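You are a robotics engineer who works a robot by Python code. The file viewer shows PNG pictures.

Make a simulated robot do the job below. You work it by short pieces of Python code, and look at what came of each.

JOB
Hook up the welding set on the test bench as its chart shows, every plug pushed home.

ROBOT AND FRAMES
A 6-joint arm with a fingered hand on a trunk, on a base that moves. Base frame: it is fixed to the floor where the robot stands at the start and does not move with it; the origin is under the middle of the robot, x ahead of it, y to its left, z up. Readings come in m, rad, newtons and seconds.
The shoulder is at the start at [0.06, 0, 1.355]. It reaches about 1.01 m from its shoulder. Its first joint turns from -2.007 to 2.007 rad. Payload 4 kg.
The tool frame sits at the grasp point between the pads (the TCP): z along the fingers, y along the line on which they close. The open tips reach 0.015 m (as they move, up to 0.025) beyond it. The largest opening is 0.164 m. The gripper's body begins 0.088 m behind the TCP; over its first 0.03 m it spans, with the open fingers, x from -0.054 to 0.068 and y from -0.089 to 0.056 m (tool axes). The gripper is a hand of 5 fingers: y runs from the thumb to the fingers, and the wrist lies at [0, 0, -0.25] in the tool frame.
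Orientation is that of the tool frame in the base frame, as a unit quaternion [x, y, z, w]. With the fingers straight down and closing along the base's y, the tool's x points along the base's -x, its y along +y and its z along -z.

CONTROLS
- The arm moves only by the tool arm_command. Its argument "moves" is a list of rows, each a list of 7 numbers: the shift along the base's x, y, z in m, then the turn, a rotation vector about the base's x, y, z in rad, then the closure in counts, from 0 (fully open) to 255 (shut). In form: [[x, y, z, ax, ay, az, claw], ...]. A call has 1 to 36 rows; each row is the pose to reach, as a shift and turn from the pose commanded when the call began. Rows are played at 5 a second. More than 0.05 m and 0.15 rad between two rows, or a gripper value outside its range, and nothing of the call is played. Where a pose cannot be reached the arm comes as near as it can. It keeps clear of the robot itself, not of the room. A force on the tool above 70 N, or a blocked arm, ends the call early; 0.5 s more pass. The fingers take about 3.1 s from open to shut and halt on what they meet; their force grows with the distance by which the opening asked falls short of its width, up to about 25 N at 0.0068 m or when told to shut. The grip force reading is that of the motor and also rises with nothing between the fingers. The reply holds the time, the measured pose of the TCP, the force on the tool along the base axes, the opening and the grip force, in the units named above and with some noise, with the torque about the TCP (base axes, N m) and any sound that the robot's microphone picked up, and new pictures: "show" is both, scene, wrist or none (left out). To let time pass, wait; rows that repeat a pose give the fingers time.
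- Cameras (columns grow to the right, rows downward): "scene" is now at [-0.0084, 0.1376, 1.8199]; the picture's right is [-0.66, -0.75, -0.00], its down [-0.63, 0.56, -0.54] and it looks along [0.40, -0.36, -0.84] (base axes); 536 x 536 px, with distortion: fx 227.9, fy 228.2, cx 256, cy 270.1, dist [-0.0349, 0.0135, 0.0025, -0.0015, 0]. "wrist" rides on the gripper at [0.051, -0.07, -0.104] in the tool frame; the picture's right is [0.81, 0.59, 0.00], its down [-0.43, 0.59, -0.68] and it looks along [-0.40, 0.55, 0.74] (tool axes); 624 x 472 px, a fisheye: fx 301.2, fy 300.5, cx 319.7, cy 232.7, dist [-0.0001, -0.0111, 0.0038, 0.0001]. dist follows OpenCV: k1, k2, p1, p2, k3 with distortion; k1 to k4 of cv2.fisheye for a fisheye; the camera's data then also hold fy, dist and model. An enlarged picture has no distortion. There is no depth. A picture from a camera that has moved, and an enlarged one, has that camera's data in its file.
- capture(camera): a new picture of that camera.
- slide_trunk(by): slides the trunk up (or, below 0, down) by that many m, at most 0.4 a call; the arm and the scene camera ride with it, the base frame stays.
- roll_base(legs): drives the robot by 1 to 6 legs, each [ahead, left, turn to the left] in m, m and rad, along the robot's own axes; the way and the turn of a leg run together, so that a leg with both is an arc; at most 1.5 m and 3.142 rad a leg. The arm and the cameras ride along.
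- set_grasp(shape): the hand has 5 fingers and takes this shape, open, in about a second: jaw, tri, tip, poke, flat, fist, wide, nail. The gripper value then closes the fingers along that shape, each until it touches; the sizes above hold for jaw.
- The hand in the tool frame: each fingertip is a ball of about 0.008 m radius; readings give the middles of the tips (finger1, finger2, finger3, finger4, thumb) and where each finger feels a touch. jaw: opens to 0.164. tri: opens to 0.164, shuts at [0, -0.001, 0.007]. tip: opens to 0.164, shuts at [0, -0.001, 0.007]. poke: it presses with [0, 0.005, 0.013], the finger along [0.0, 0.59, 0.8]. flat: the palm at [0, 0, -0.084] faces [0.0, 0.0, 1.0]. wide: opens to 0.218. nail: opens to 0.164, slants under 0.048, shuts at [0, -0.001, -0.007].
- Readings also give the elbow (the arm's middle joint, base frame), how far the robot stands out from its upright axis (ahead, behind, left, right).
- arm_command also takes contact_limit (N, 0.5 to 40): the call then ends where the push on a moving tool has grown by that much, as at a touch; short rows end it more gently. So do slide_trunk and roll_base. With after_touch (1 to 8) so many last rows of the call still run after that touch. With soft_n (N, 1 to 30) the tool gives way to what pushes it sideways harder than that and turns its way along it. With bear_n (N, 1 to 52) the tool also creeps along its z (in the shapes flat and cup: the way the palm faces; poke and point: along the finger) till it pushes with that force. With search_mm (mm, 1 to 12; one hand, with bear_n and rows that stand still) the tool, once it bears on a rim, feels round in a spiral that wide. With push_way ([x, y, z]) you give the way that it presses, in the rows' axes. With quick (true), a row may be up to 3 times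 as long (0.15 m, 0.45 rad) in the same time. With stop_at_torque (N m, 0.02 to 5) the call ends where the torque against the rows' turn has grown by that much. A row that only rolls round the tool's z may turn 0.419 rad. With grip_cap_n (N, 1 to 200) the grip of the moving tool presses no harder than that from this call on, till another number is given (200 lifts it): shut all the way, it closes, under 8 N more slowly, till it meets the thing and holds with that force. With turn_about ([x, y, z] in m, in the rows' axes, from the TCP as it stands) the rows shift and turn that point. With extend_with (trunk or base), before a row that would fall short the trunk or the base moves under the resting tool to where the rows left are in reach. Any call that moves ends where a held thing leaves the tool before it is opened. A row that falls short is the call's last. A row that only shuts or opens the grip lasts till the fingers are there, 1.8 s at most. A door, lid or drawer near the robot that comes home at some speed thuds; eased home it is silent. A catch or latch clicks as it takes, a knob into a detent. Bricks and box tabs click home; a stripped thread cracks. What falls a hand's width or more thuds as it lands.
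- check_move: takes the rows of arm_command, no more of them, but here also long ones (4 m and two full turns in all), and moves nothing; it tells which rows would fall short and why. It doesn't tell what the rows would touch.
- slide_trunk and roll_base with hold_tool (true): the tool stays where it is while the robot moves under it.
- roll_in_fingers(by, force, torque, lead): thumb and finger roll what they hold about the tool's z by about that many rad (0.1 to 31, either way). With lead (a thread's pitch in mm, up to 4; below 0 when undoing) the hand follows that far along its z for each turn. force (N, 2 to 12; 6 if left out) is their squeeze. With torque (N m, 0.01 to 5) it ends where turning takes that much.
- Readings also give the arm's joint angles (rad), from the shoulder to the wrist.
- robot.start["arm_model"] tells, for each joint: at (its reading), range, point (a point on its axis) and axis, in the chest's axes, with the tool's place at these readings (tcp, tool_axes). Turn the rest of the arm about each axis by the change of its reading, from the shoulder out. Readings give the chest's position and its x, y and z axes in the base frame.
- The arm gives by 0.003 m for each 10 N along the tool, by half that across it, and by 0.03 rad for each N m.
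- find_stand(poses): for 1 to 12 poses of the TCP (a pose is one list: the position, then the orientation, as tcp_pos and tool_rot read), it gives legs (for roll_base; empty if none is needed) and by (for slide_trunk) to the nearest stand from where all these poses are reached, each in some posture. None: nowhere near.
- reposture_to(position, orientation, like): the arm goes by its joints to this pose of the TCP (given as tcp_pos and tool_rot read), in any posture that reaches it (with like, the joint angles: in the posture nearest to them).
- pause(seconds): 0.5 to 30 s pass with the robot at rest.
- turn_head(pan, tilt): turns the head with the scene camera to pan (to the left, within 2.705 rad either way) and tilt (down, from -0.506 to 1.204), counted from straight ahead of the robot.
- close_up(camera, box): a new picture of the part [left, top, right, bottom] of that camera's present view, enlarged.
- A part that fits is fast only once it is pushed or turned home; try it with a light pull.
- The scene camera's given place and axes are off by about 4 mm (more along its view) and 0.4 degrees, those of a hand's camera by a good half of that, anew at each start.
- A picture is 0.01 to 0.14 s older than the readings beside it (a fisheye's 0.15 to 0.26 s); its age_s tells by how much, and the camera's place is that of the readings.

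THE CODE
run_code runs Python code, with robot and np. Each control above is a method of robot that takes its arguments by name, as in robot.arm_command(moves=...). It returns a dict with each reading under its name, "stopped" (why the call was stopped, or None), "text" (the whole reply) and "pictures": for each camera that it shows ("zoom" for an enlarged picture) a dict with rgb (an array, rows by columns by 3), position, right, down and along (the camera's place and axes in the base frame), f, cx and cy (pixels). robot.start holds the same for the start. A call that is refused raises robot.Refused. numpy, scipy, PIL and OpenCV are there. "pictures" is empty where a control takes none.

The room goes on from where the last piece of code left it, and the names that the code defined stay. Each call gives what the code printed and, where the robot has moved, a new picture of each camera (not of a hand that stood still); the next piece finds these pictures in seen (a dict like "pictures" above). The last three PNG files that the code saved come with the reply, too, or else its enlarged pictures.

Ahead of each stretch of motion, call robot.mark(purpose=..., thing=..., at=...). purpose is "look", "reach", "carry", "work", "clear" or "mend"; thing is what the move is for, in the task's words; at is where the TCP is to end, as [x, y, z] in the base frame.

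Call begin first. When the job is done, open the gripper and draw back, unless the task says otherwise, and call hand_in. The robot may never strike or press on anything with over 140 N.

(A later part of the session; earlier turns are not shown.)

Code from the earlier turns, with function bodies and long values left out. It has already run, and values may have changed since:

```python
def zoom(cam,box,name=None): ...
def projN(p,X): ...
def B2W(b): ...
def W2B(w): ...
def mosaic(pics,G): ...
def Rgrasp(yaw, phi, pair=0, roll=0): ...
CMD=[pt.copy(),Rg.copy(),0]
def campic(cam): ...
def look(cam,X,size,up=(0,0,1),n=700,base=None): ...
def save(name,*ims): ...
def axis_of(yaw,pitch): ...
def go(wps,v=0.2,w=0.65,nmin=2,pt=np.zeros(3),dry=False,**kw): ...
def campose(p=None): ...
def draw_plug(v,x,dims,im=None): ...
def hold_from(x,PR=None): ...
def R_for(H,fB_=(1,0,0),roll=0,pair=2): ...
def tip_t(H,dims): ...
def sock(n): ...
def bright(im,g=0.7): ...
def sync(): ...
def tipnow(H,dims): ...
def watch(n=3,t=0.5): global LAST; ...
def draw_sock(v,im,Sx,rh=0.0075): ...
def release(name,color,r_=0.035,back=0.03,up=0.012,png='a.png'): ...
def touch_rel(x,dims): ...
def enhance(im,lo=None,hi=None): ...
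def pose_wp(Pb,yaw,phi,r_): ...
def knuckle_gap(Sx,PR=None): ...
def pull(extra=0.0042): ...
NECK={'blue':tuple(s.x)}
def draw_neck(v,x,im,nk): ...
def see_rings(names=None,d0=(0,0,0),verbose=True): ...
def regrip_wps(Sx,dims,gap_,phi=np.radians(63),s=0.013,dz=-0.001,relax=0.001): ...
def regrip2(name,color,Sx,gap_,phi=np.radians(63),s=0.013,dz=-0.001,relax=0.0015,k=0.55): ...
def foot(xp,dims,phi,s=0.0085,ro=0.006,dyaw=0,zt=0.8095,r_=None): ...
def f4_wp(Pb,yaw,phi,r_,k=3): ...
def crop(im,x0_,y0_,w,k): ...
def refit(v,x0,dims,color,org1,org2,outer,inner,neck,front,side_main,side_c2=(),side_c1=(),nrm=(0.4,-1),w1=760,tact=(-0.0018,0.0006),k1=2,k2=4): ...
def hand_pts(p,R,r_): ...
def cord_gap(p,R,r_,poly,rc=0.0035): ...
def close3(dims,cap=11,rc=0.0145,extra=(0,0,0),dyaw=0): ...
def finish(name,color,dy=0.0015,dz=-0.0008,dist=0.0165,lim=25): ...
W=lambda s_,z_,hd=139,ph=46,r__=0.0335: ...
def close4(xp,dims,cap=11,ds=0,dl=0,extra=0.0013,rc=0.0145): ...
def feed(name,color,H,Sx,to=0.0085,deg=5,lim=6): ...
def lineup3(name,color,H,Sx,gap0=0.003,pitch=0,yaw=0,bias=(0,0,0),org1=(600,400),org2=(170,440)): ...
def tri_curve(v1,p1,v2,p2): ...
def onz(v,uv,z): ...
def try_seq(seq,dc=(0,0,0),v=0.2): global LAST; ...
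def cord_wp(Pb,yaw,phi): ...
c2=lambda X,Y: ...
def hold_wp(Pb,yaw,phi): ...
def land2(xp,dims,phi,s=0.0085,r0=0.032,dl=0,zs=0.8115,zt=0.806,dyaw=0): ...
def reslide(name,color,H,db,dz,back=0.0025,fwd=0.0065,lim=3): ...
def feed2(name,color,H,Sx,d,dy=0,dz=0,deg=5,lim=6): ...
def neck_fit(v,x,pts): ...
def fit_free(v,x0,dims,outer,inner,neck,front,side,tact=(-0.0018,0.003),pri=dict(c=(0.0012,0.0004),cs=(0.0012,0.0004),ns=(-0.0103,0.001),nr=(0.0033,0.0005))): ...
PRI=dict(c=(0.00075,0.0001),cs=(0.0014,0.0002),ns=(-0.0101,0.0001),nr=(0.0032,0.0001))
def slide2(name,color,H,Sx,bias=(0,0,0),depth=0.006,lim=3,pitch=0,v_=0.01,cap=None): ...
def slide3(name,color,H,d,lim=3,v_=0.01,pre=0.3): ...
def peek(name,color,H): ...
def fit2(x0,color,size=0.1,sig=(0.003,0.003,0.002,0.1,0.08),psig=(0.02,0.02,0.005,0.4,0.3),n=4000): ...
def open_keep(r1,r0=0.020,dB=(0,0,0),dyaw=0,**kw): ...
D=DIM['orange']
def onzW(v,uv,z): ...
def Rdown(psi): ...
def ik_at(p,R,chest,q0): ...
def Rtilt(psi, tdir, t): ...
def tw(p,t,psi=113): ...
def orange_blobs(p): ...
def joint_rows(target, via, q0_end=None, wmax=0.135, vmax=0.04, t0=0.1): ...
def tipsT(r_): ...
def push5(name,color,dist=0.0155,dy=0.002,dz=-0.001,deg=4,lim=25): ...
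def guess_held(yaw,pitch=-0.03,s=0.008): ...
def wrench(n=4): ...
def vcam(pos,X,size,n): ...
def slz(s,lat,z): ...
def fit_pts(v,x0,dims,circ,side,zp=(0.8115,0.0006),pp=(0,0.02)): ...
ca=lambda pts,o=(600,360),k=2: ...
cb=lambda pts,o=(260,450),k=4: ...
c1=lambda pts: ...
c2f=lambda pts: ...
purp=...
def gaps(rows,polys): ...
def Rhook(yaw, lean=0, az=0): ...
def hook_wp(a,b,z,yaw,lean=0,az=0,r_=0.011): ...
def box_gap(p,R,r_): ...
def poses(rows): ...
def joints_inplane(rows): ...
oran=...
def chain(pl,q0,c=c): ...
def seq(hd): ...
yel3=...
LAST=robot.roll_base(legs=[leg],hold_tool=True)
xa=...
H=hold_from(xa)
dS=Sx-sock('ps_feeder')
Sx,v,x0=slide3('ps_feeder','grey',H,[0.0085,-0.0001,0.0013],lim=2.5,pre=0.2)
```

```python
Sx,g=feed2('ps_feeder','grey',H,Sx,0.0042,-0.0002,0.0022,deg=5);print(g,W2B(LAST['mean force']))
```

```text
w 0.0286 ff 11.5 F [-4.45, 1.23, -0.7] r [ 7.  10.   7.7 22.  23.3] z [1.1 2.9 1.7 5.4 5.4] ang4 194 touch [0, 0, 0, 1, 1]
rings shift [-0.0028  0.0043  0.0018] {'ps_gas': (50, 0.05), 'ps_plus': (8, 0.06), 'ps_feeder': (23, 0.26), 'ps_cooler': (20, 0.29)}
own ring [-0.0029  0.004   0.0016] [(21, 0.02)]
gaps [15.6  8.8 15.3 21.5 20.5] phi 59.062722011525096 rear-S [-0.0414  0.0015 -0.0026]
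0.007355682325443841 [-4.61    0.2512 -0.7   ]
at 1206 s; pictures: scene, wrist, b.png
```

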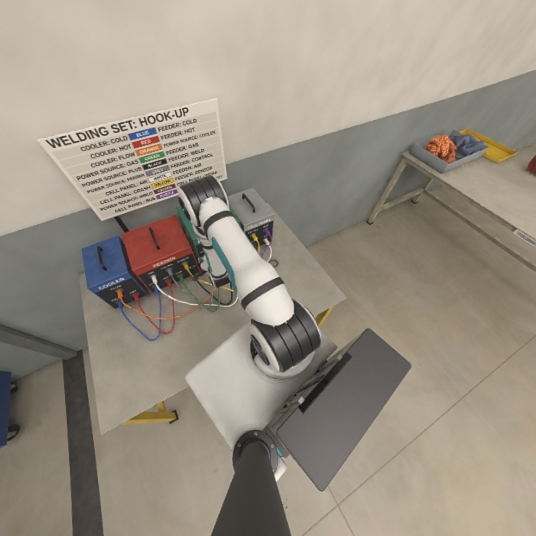

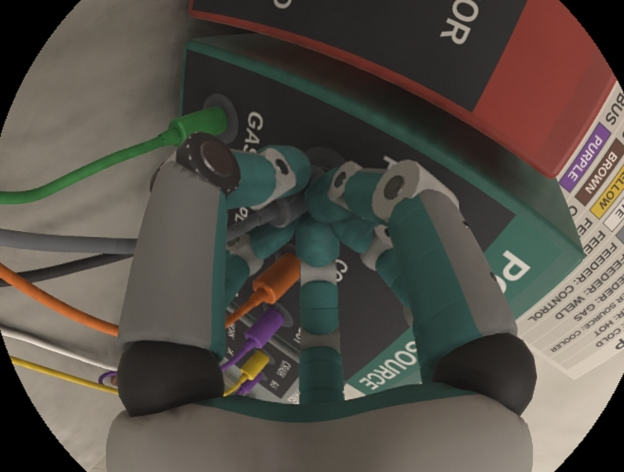

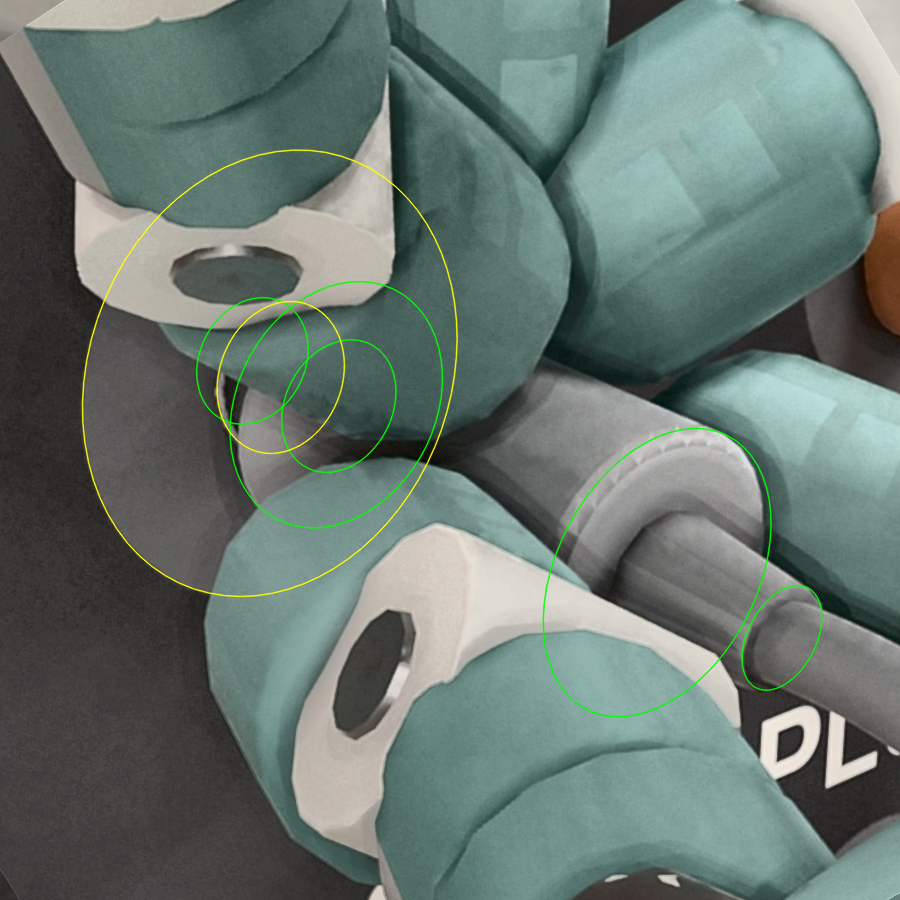

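```python
regrip2('ps_feeder','grey',Sx,0.007,phi=np.radians(65),relax=0.003,dz=-0.0005);print(W2B(LAST['mean force']))
```

```text
w 0.0197 ff 25.0 F [0.04, 0.75, 3.63] r [10.6  8.8 13.2 21.9 17.4] z [5.3 5.7 4.3 5.9 4.3] ang4 194 touch [1, 1, 1, 1, 1]
tips (s,l,u) [[17.0, 9.5, 7.2], [19.7, -0.7, 12.0], [16.4, -13.1, 8.5], [8.9, -14.7, -11.2], [8.6, 9.4, -8.3]]
touch (s,l,u) [[16.7, 4.2, 4.8], [22.5, -1.8, 7.8], [17.6, -9.8, 4.3], [8.6, -10.5, -7.1], [9.4, 5.6, -6.1]]
[-0.1211  0.7412  3.63  ]
at 1210 s; pictures: scene, wrist, a.png
```

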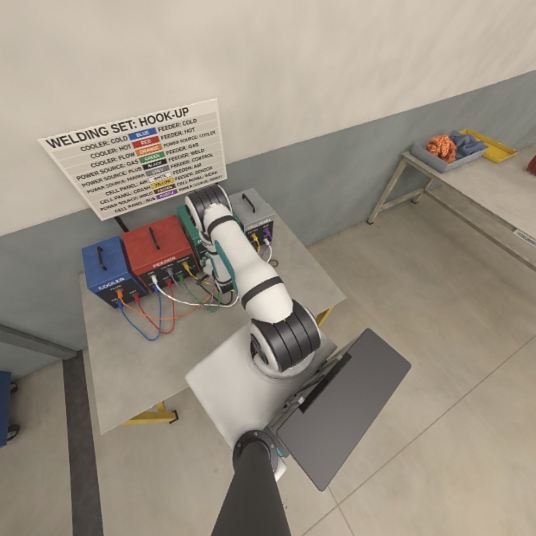

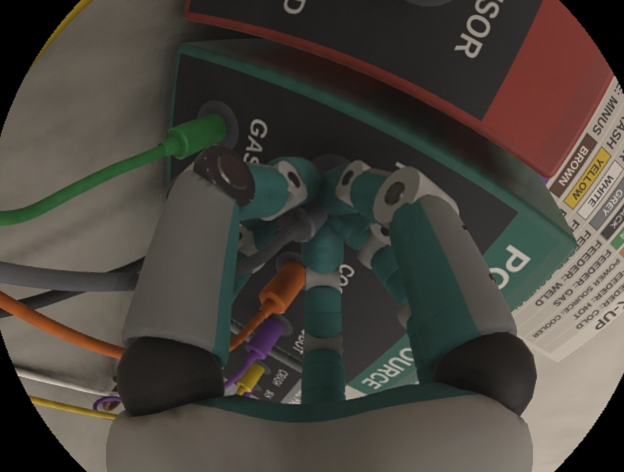

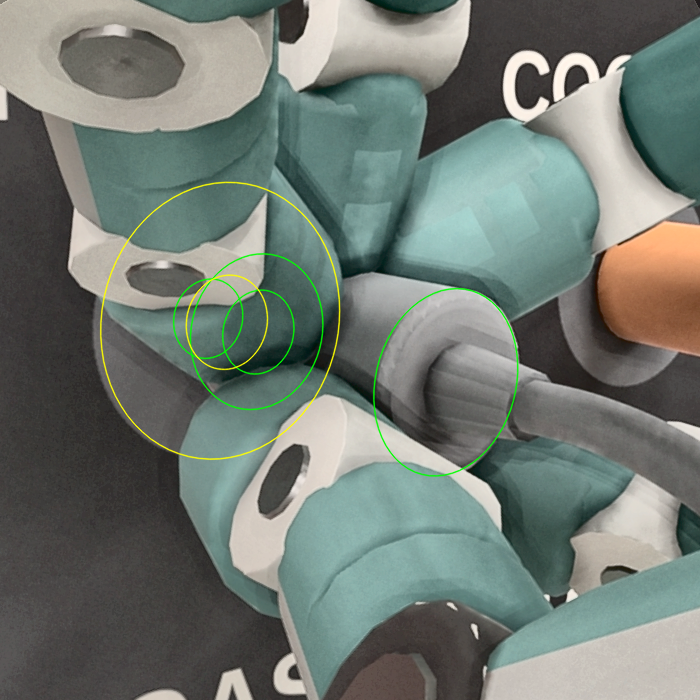

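```python
ok=push5('ps_feeder','grey',dist=0.016,dy=0.001,dz=0.001,deg=4);watch(1)
```

```text
push F [-17.4897  -1.4694   8.4   ] advanced [ 0.0037  0.0003 -0.0018] NO SNAP
w 0.0198 ff 25.4 F [-17.23, 2.72, 8.45] r [ 7.6  9.4 14.  22.3 17.4] z [4.8 5.  4.  6.6 4.3] ang4 196 touch [1, 1, 1, 1, 1]
at 1213 s; pictures: scene, wrist
```

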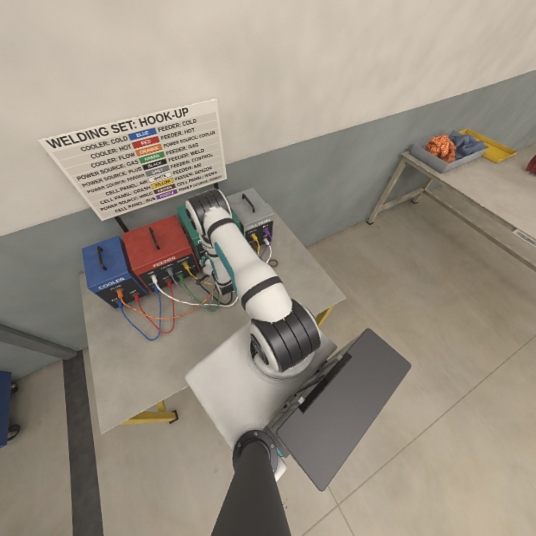

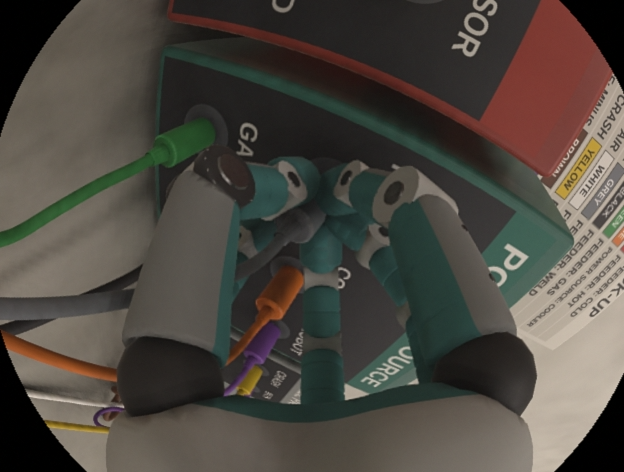

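```python
p0=campose()[0]
r=go([(CMD[0]+B2W([0.0,-0.0005,0.0028]),CMD[1],CMD[2]),(CMD[0]+B2W([0.003,-0.0005,0.0033]),CMD[1],CMD[2])],v=0.012,contact_limit=8,quiet=True)
print(r['stopped'],'snap' in r['text'],W2B(r['wrist_force']),W2B(campose()[0]-p0));watch(1)
```

```text
>> heard: snap
None True [-15.9203   0.7162   3.9   ] [ 0.0063 -0.0011  0.0018]
w 0.02 ff 25.2 F [-15.45, 3.48, 2.74] r [ 9.2  8.3 13.1 21.5 17.4] z [5.2 4.8 3.2 6.7 4.3] ang4 193 touch [1, 1, 1, 1, 1]
at 1214 s; pictures: scene, wrist
```

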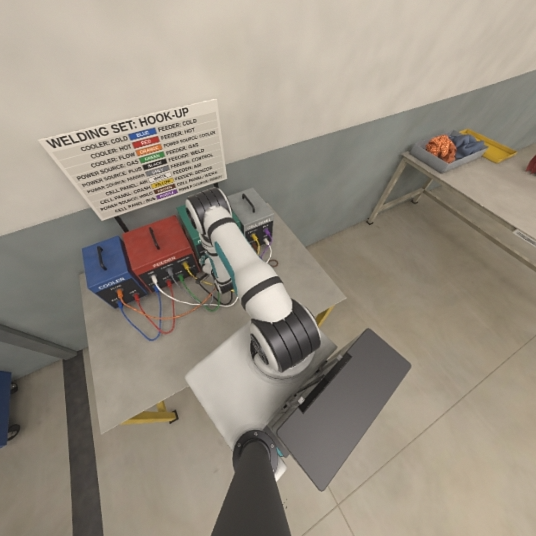

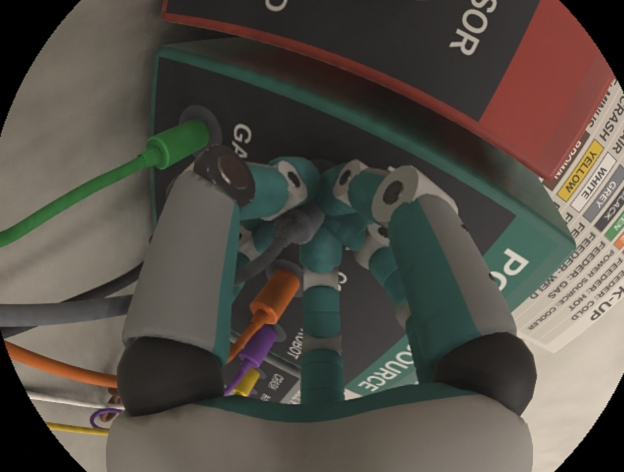

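```python
pull(0.0042);watch(1)
release('ps_feeder','grey',r_=0.035,back=0.028,up=0.014)
v=look('wrist',B2W(sock('ps_robot')+dS+[-0.02,0.02,0]),0.16,n=900);save('b.png',bright(v['rgb'],0.8))
```

```text
pull F [ 3.99   -0.4584 -1.3   ]
w 0.0197 ff 25.0 F [4.04, -0.94, -0.59] r [ 8.9  7.5 12.9 21.5 16.2] z [5.2 4.8 4.  6.7 4.3] ang4 193 touch [1, 1, 1, 1, 1]
w 0.0525 ff 0.0 F [0.06, -0.07, 0.37] r [34.9 35.4 33.7 34.2 35.3] z [6.7 6.8 7.  8.  6.7] ang4 199 touch []
rings shift [-0.0022  0.0038  0.0019] {'ps_gas': (45, 0.22), 'ps_plus': (12, 0.07), 'ps_feeder': (49, 0.09), 'ps_cooler': (44, 0.08)}
n 46 med err mm 0.03
ps_feeder grey front of body minus socket [-0.0032  0.0009  0.0005] angles [-0.3619 -0.0612]
at 1220 s; pictures: scene, wrist, a.png, b.png
```

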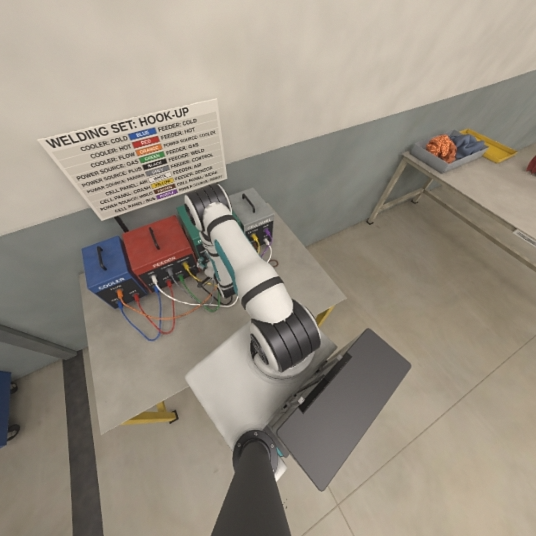

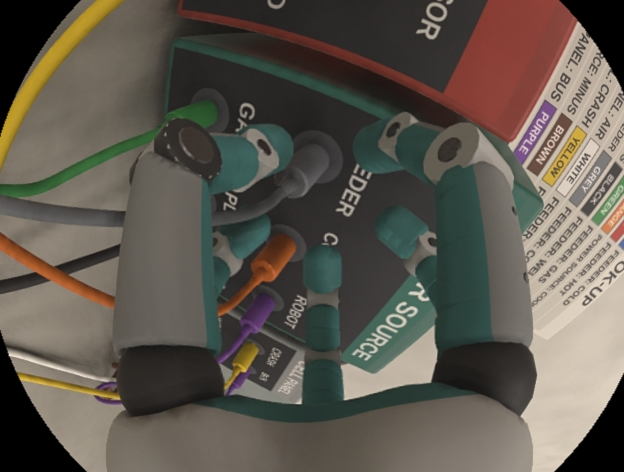

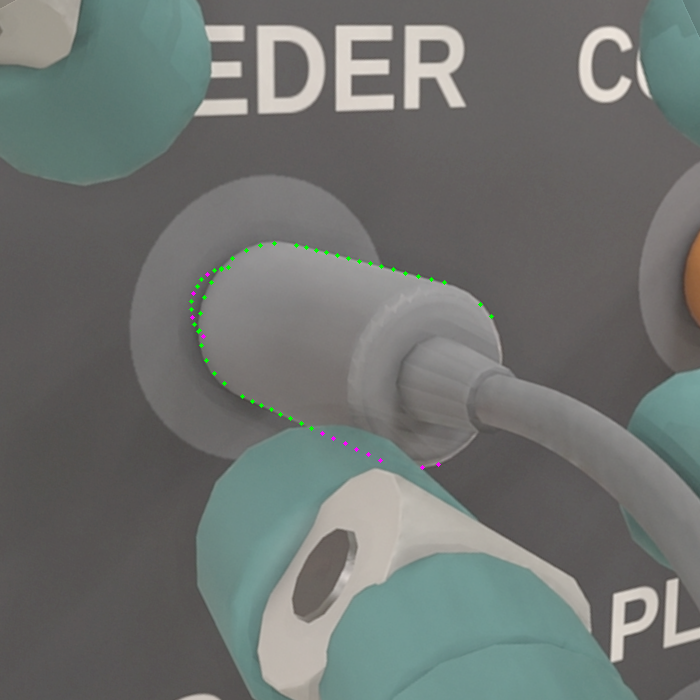

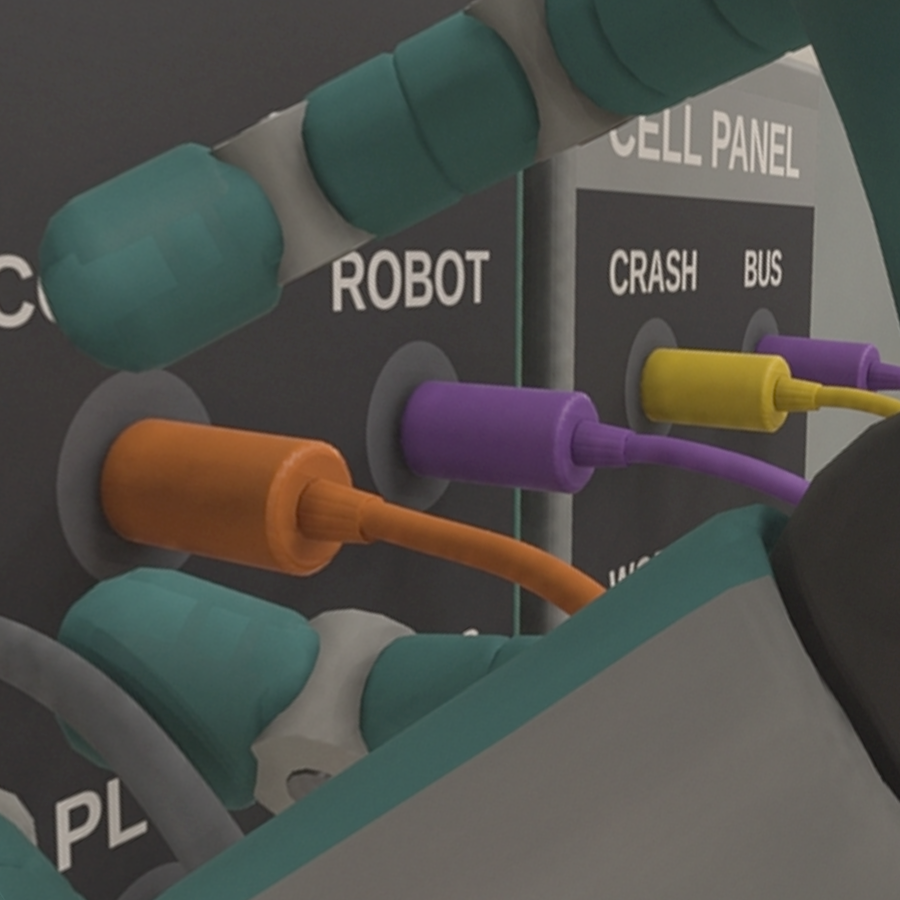

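```python
sync()
wps=[pose_wp([0.625,-0.155,0.965],0,64,0.038),pose_wp([0.56,-0.24,1.03],-10,55,0.055),(B2W([0.47,-0.60,1.06]),Rgrasp(np.radians(-35),np.radians(50),2),0)]
rows=go(wps,v=0.2,w=0.65,dry=True);print([box_gap(*p_)[0] for p_ in poses(rows)]);print(np.array(gaps(rows,[oran,yel3,purp])).T.round(0))
print(robot.check_move(moves=rows.tolist())['text'][:80])
```

```text
rows 15 maxerr 9.93697709718135e-06 margins [0.7439 1.0303 0.0786 2.4076 0.0866 2.2629] min|q6| 0.7007694399442305 end [ 1.2109  0.7778  2.1752 -0.4547 -0.7008  0.739 ]
[29.1, 47.3, 64.5, 76.3, 86.2, 98.6, 111.1, 123.0, 137.7, 145.3, 157.5, 165.2, 169.0, 171.3, 172.0]
[[  9.  34.  62.  92. 109. 116. 129. 149. 173. 202. 234. 268. 304. 328. 338.]
 [ 41.  66. 100. 141. 166. 153. 147. 148. 146. 144. 149. 161. 182. 202. 212.]
 [103. 118. 128. 131. 135. 139. 145. 145. 151. 156. 160. 165. 173. 180. 184.]]
every row is in reach
fingertips at the last pose, as now bent (base frame): [[0
at 1220 s; pictures: scene, wrist
```

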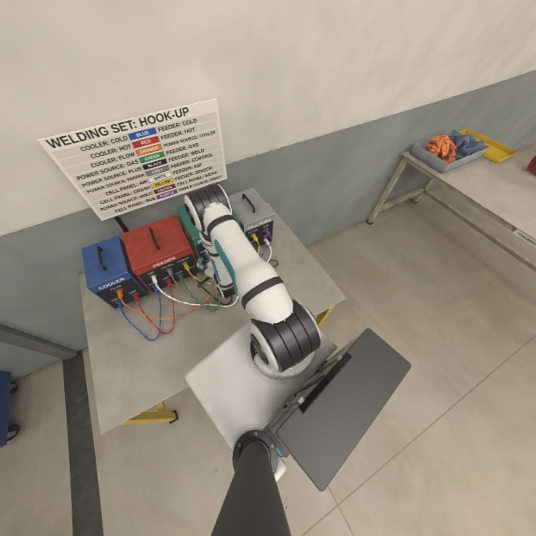

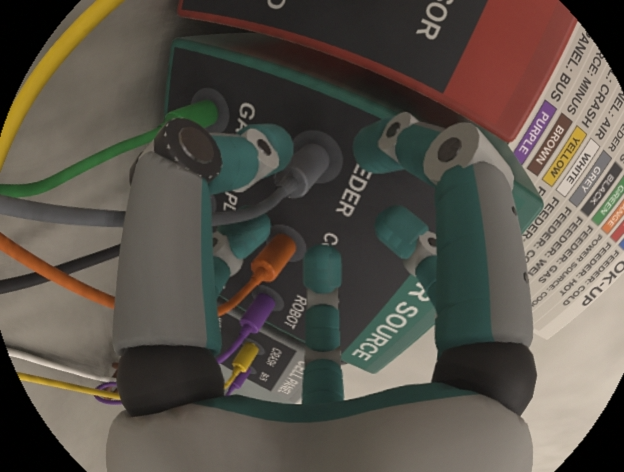

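```python
robot.mark(purpose='clear',thing='welding set',at=[float(c) for c in wps[-1][0]])
r=go(wps,v=0.2,w=0.65,quiet=True);print(r['stopped']);watch(1,1.0)
p=campic('scene')
def panel_map(b0,b1,name,a=0.716,z0=0.74,z1=1.06,res=0.0005):
    G=B2W([[a,b,z] for b in(b0,b1) for z in(z0,z1)]);u,v_=projN(p,G);L=[]
    for x in range(int(max(0,u.min()-10)),int(min(446,u.max()))+1,72):
        for y in range(int(max(0,v_.min()-10)),int(min(446,v_.max()))+1,72):L.append(zoom('scene',[x,y,x+90,y+90]))
    bb,zz=np.meshgrid(np.arange(b1,b0,-res),np.arange(z1,z0,-res));Gm=B2W(np.stack([np.full_like(bb,a),bb,zz],-1).reshape(-1,3)).reshape(*bb.shape,3)
    im=mosaic([p]+L,Gm);save(name,im);return im
im1=panel_map(-0.10,0.38,'a.png',res=0.0004);im2=panel_map(-0.57,-0.09,'b.png',res=0.0004)
z=zoom('scene',[35,90,235,230]);save('c.png',z['rgb'])
```

```text
None
w 0.1638 ff 0.1 F [0.23, 0.07, 0.07] r [90.7 90.6 90.2 89.4 90.4] z [6.7 6.7 6.2 7.  7.3] ang4 198 touch []
at 1224 s; pictures: scene, wrist, a.png, b.png, c.png
```

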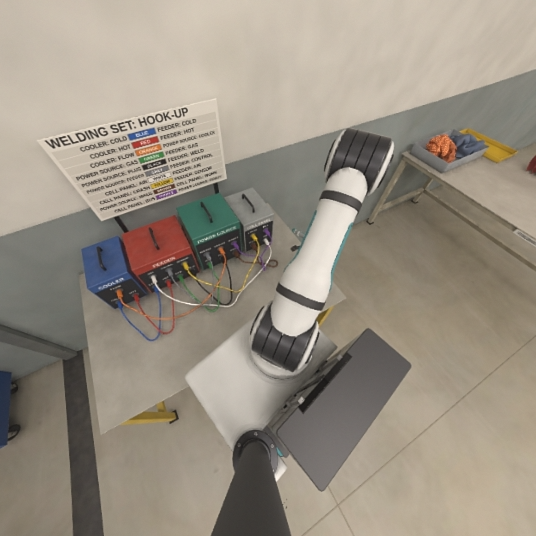

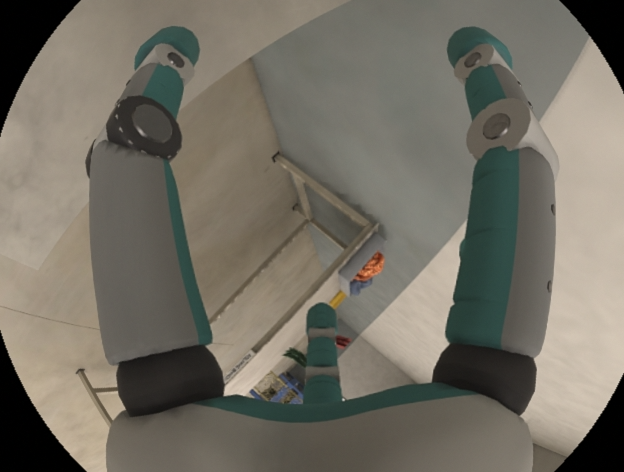

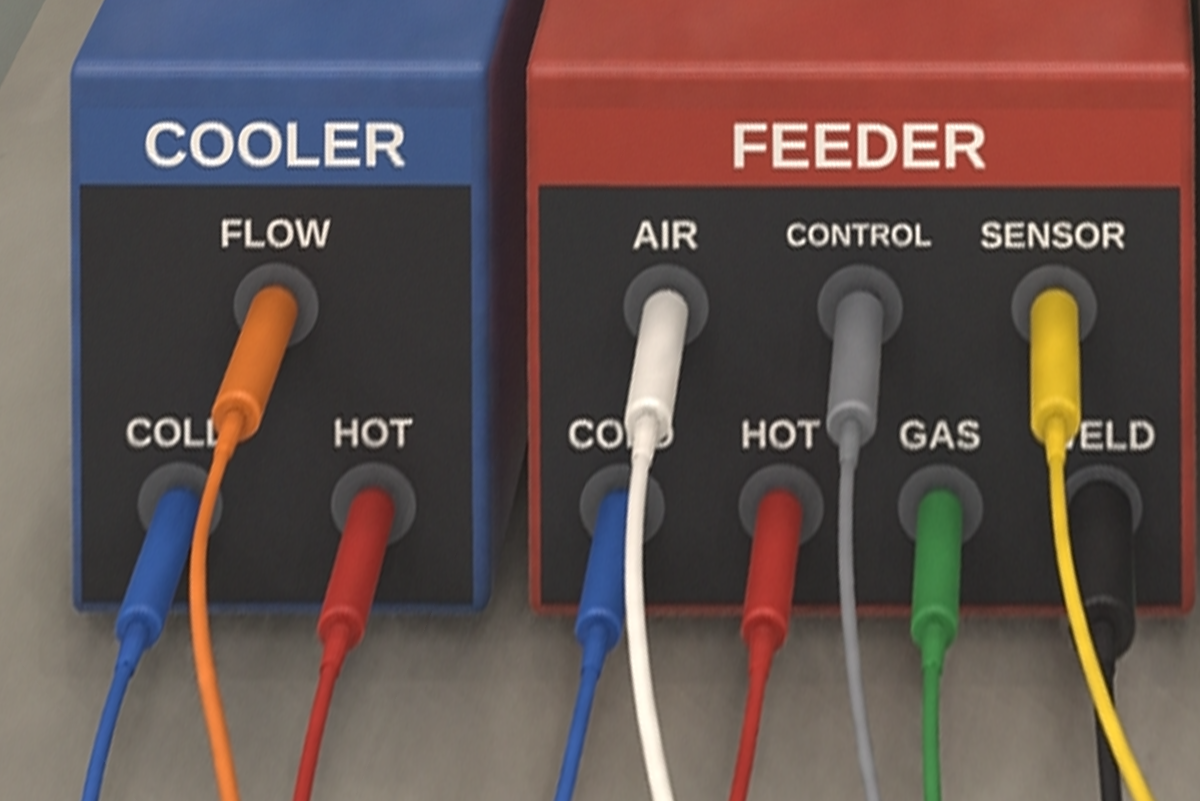

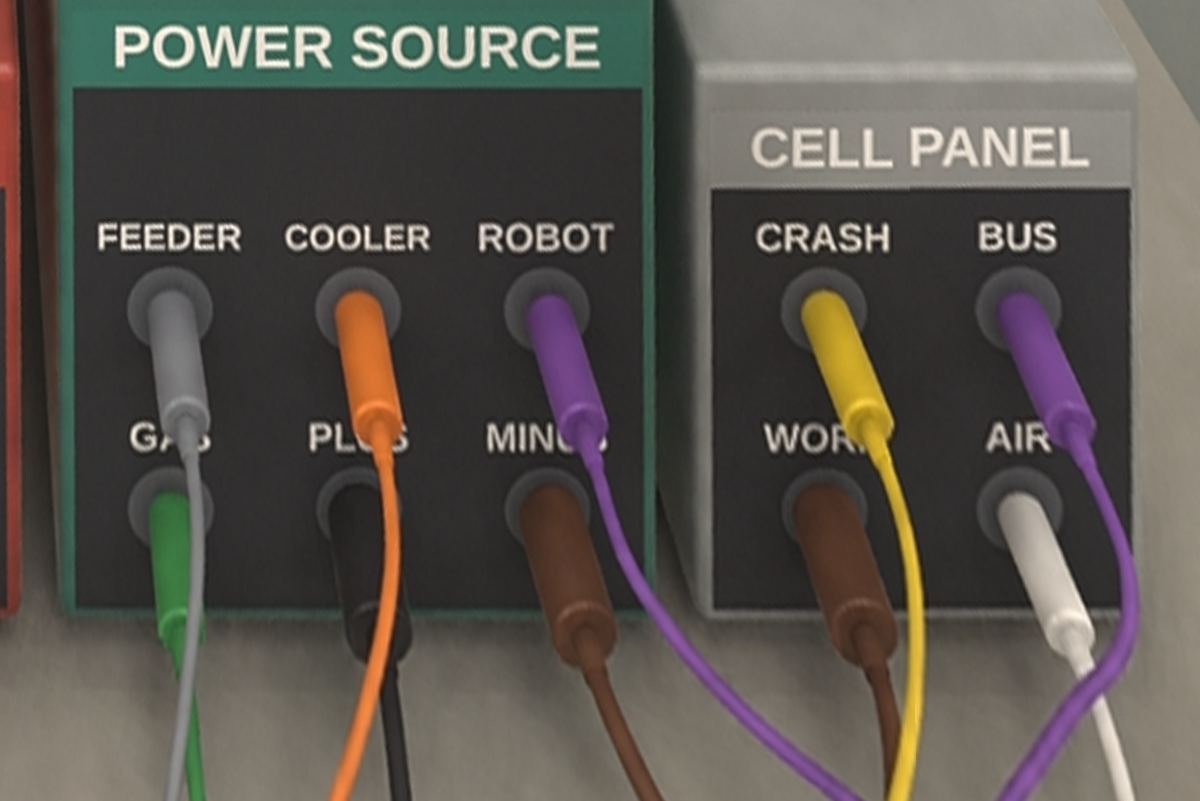

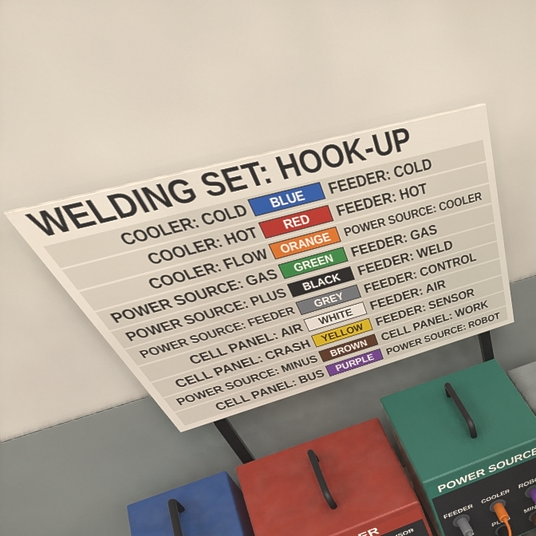

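Request:
hand_in()

```text
Handed in.
```

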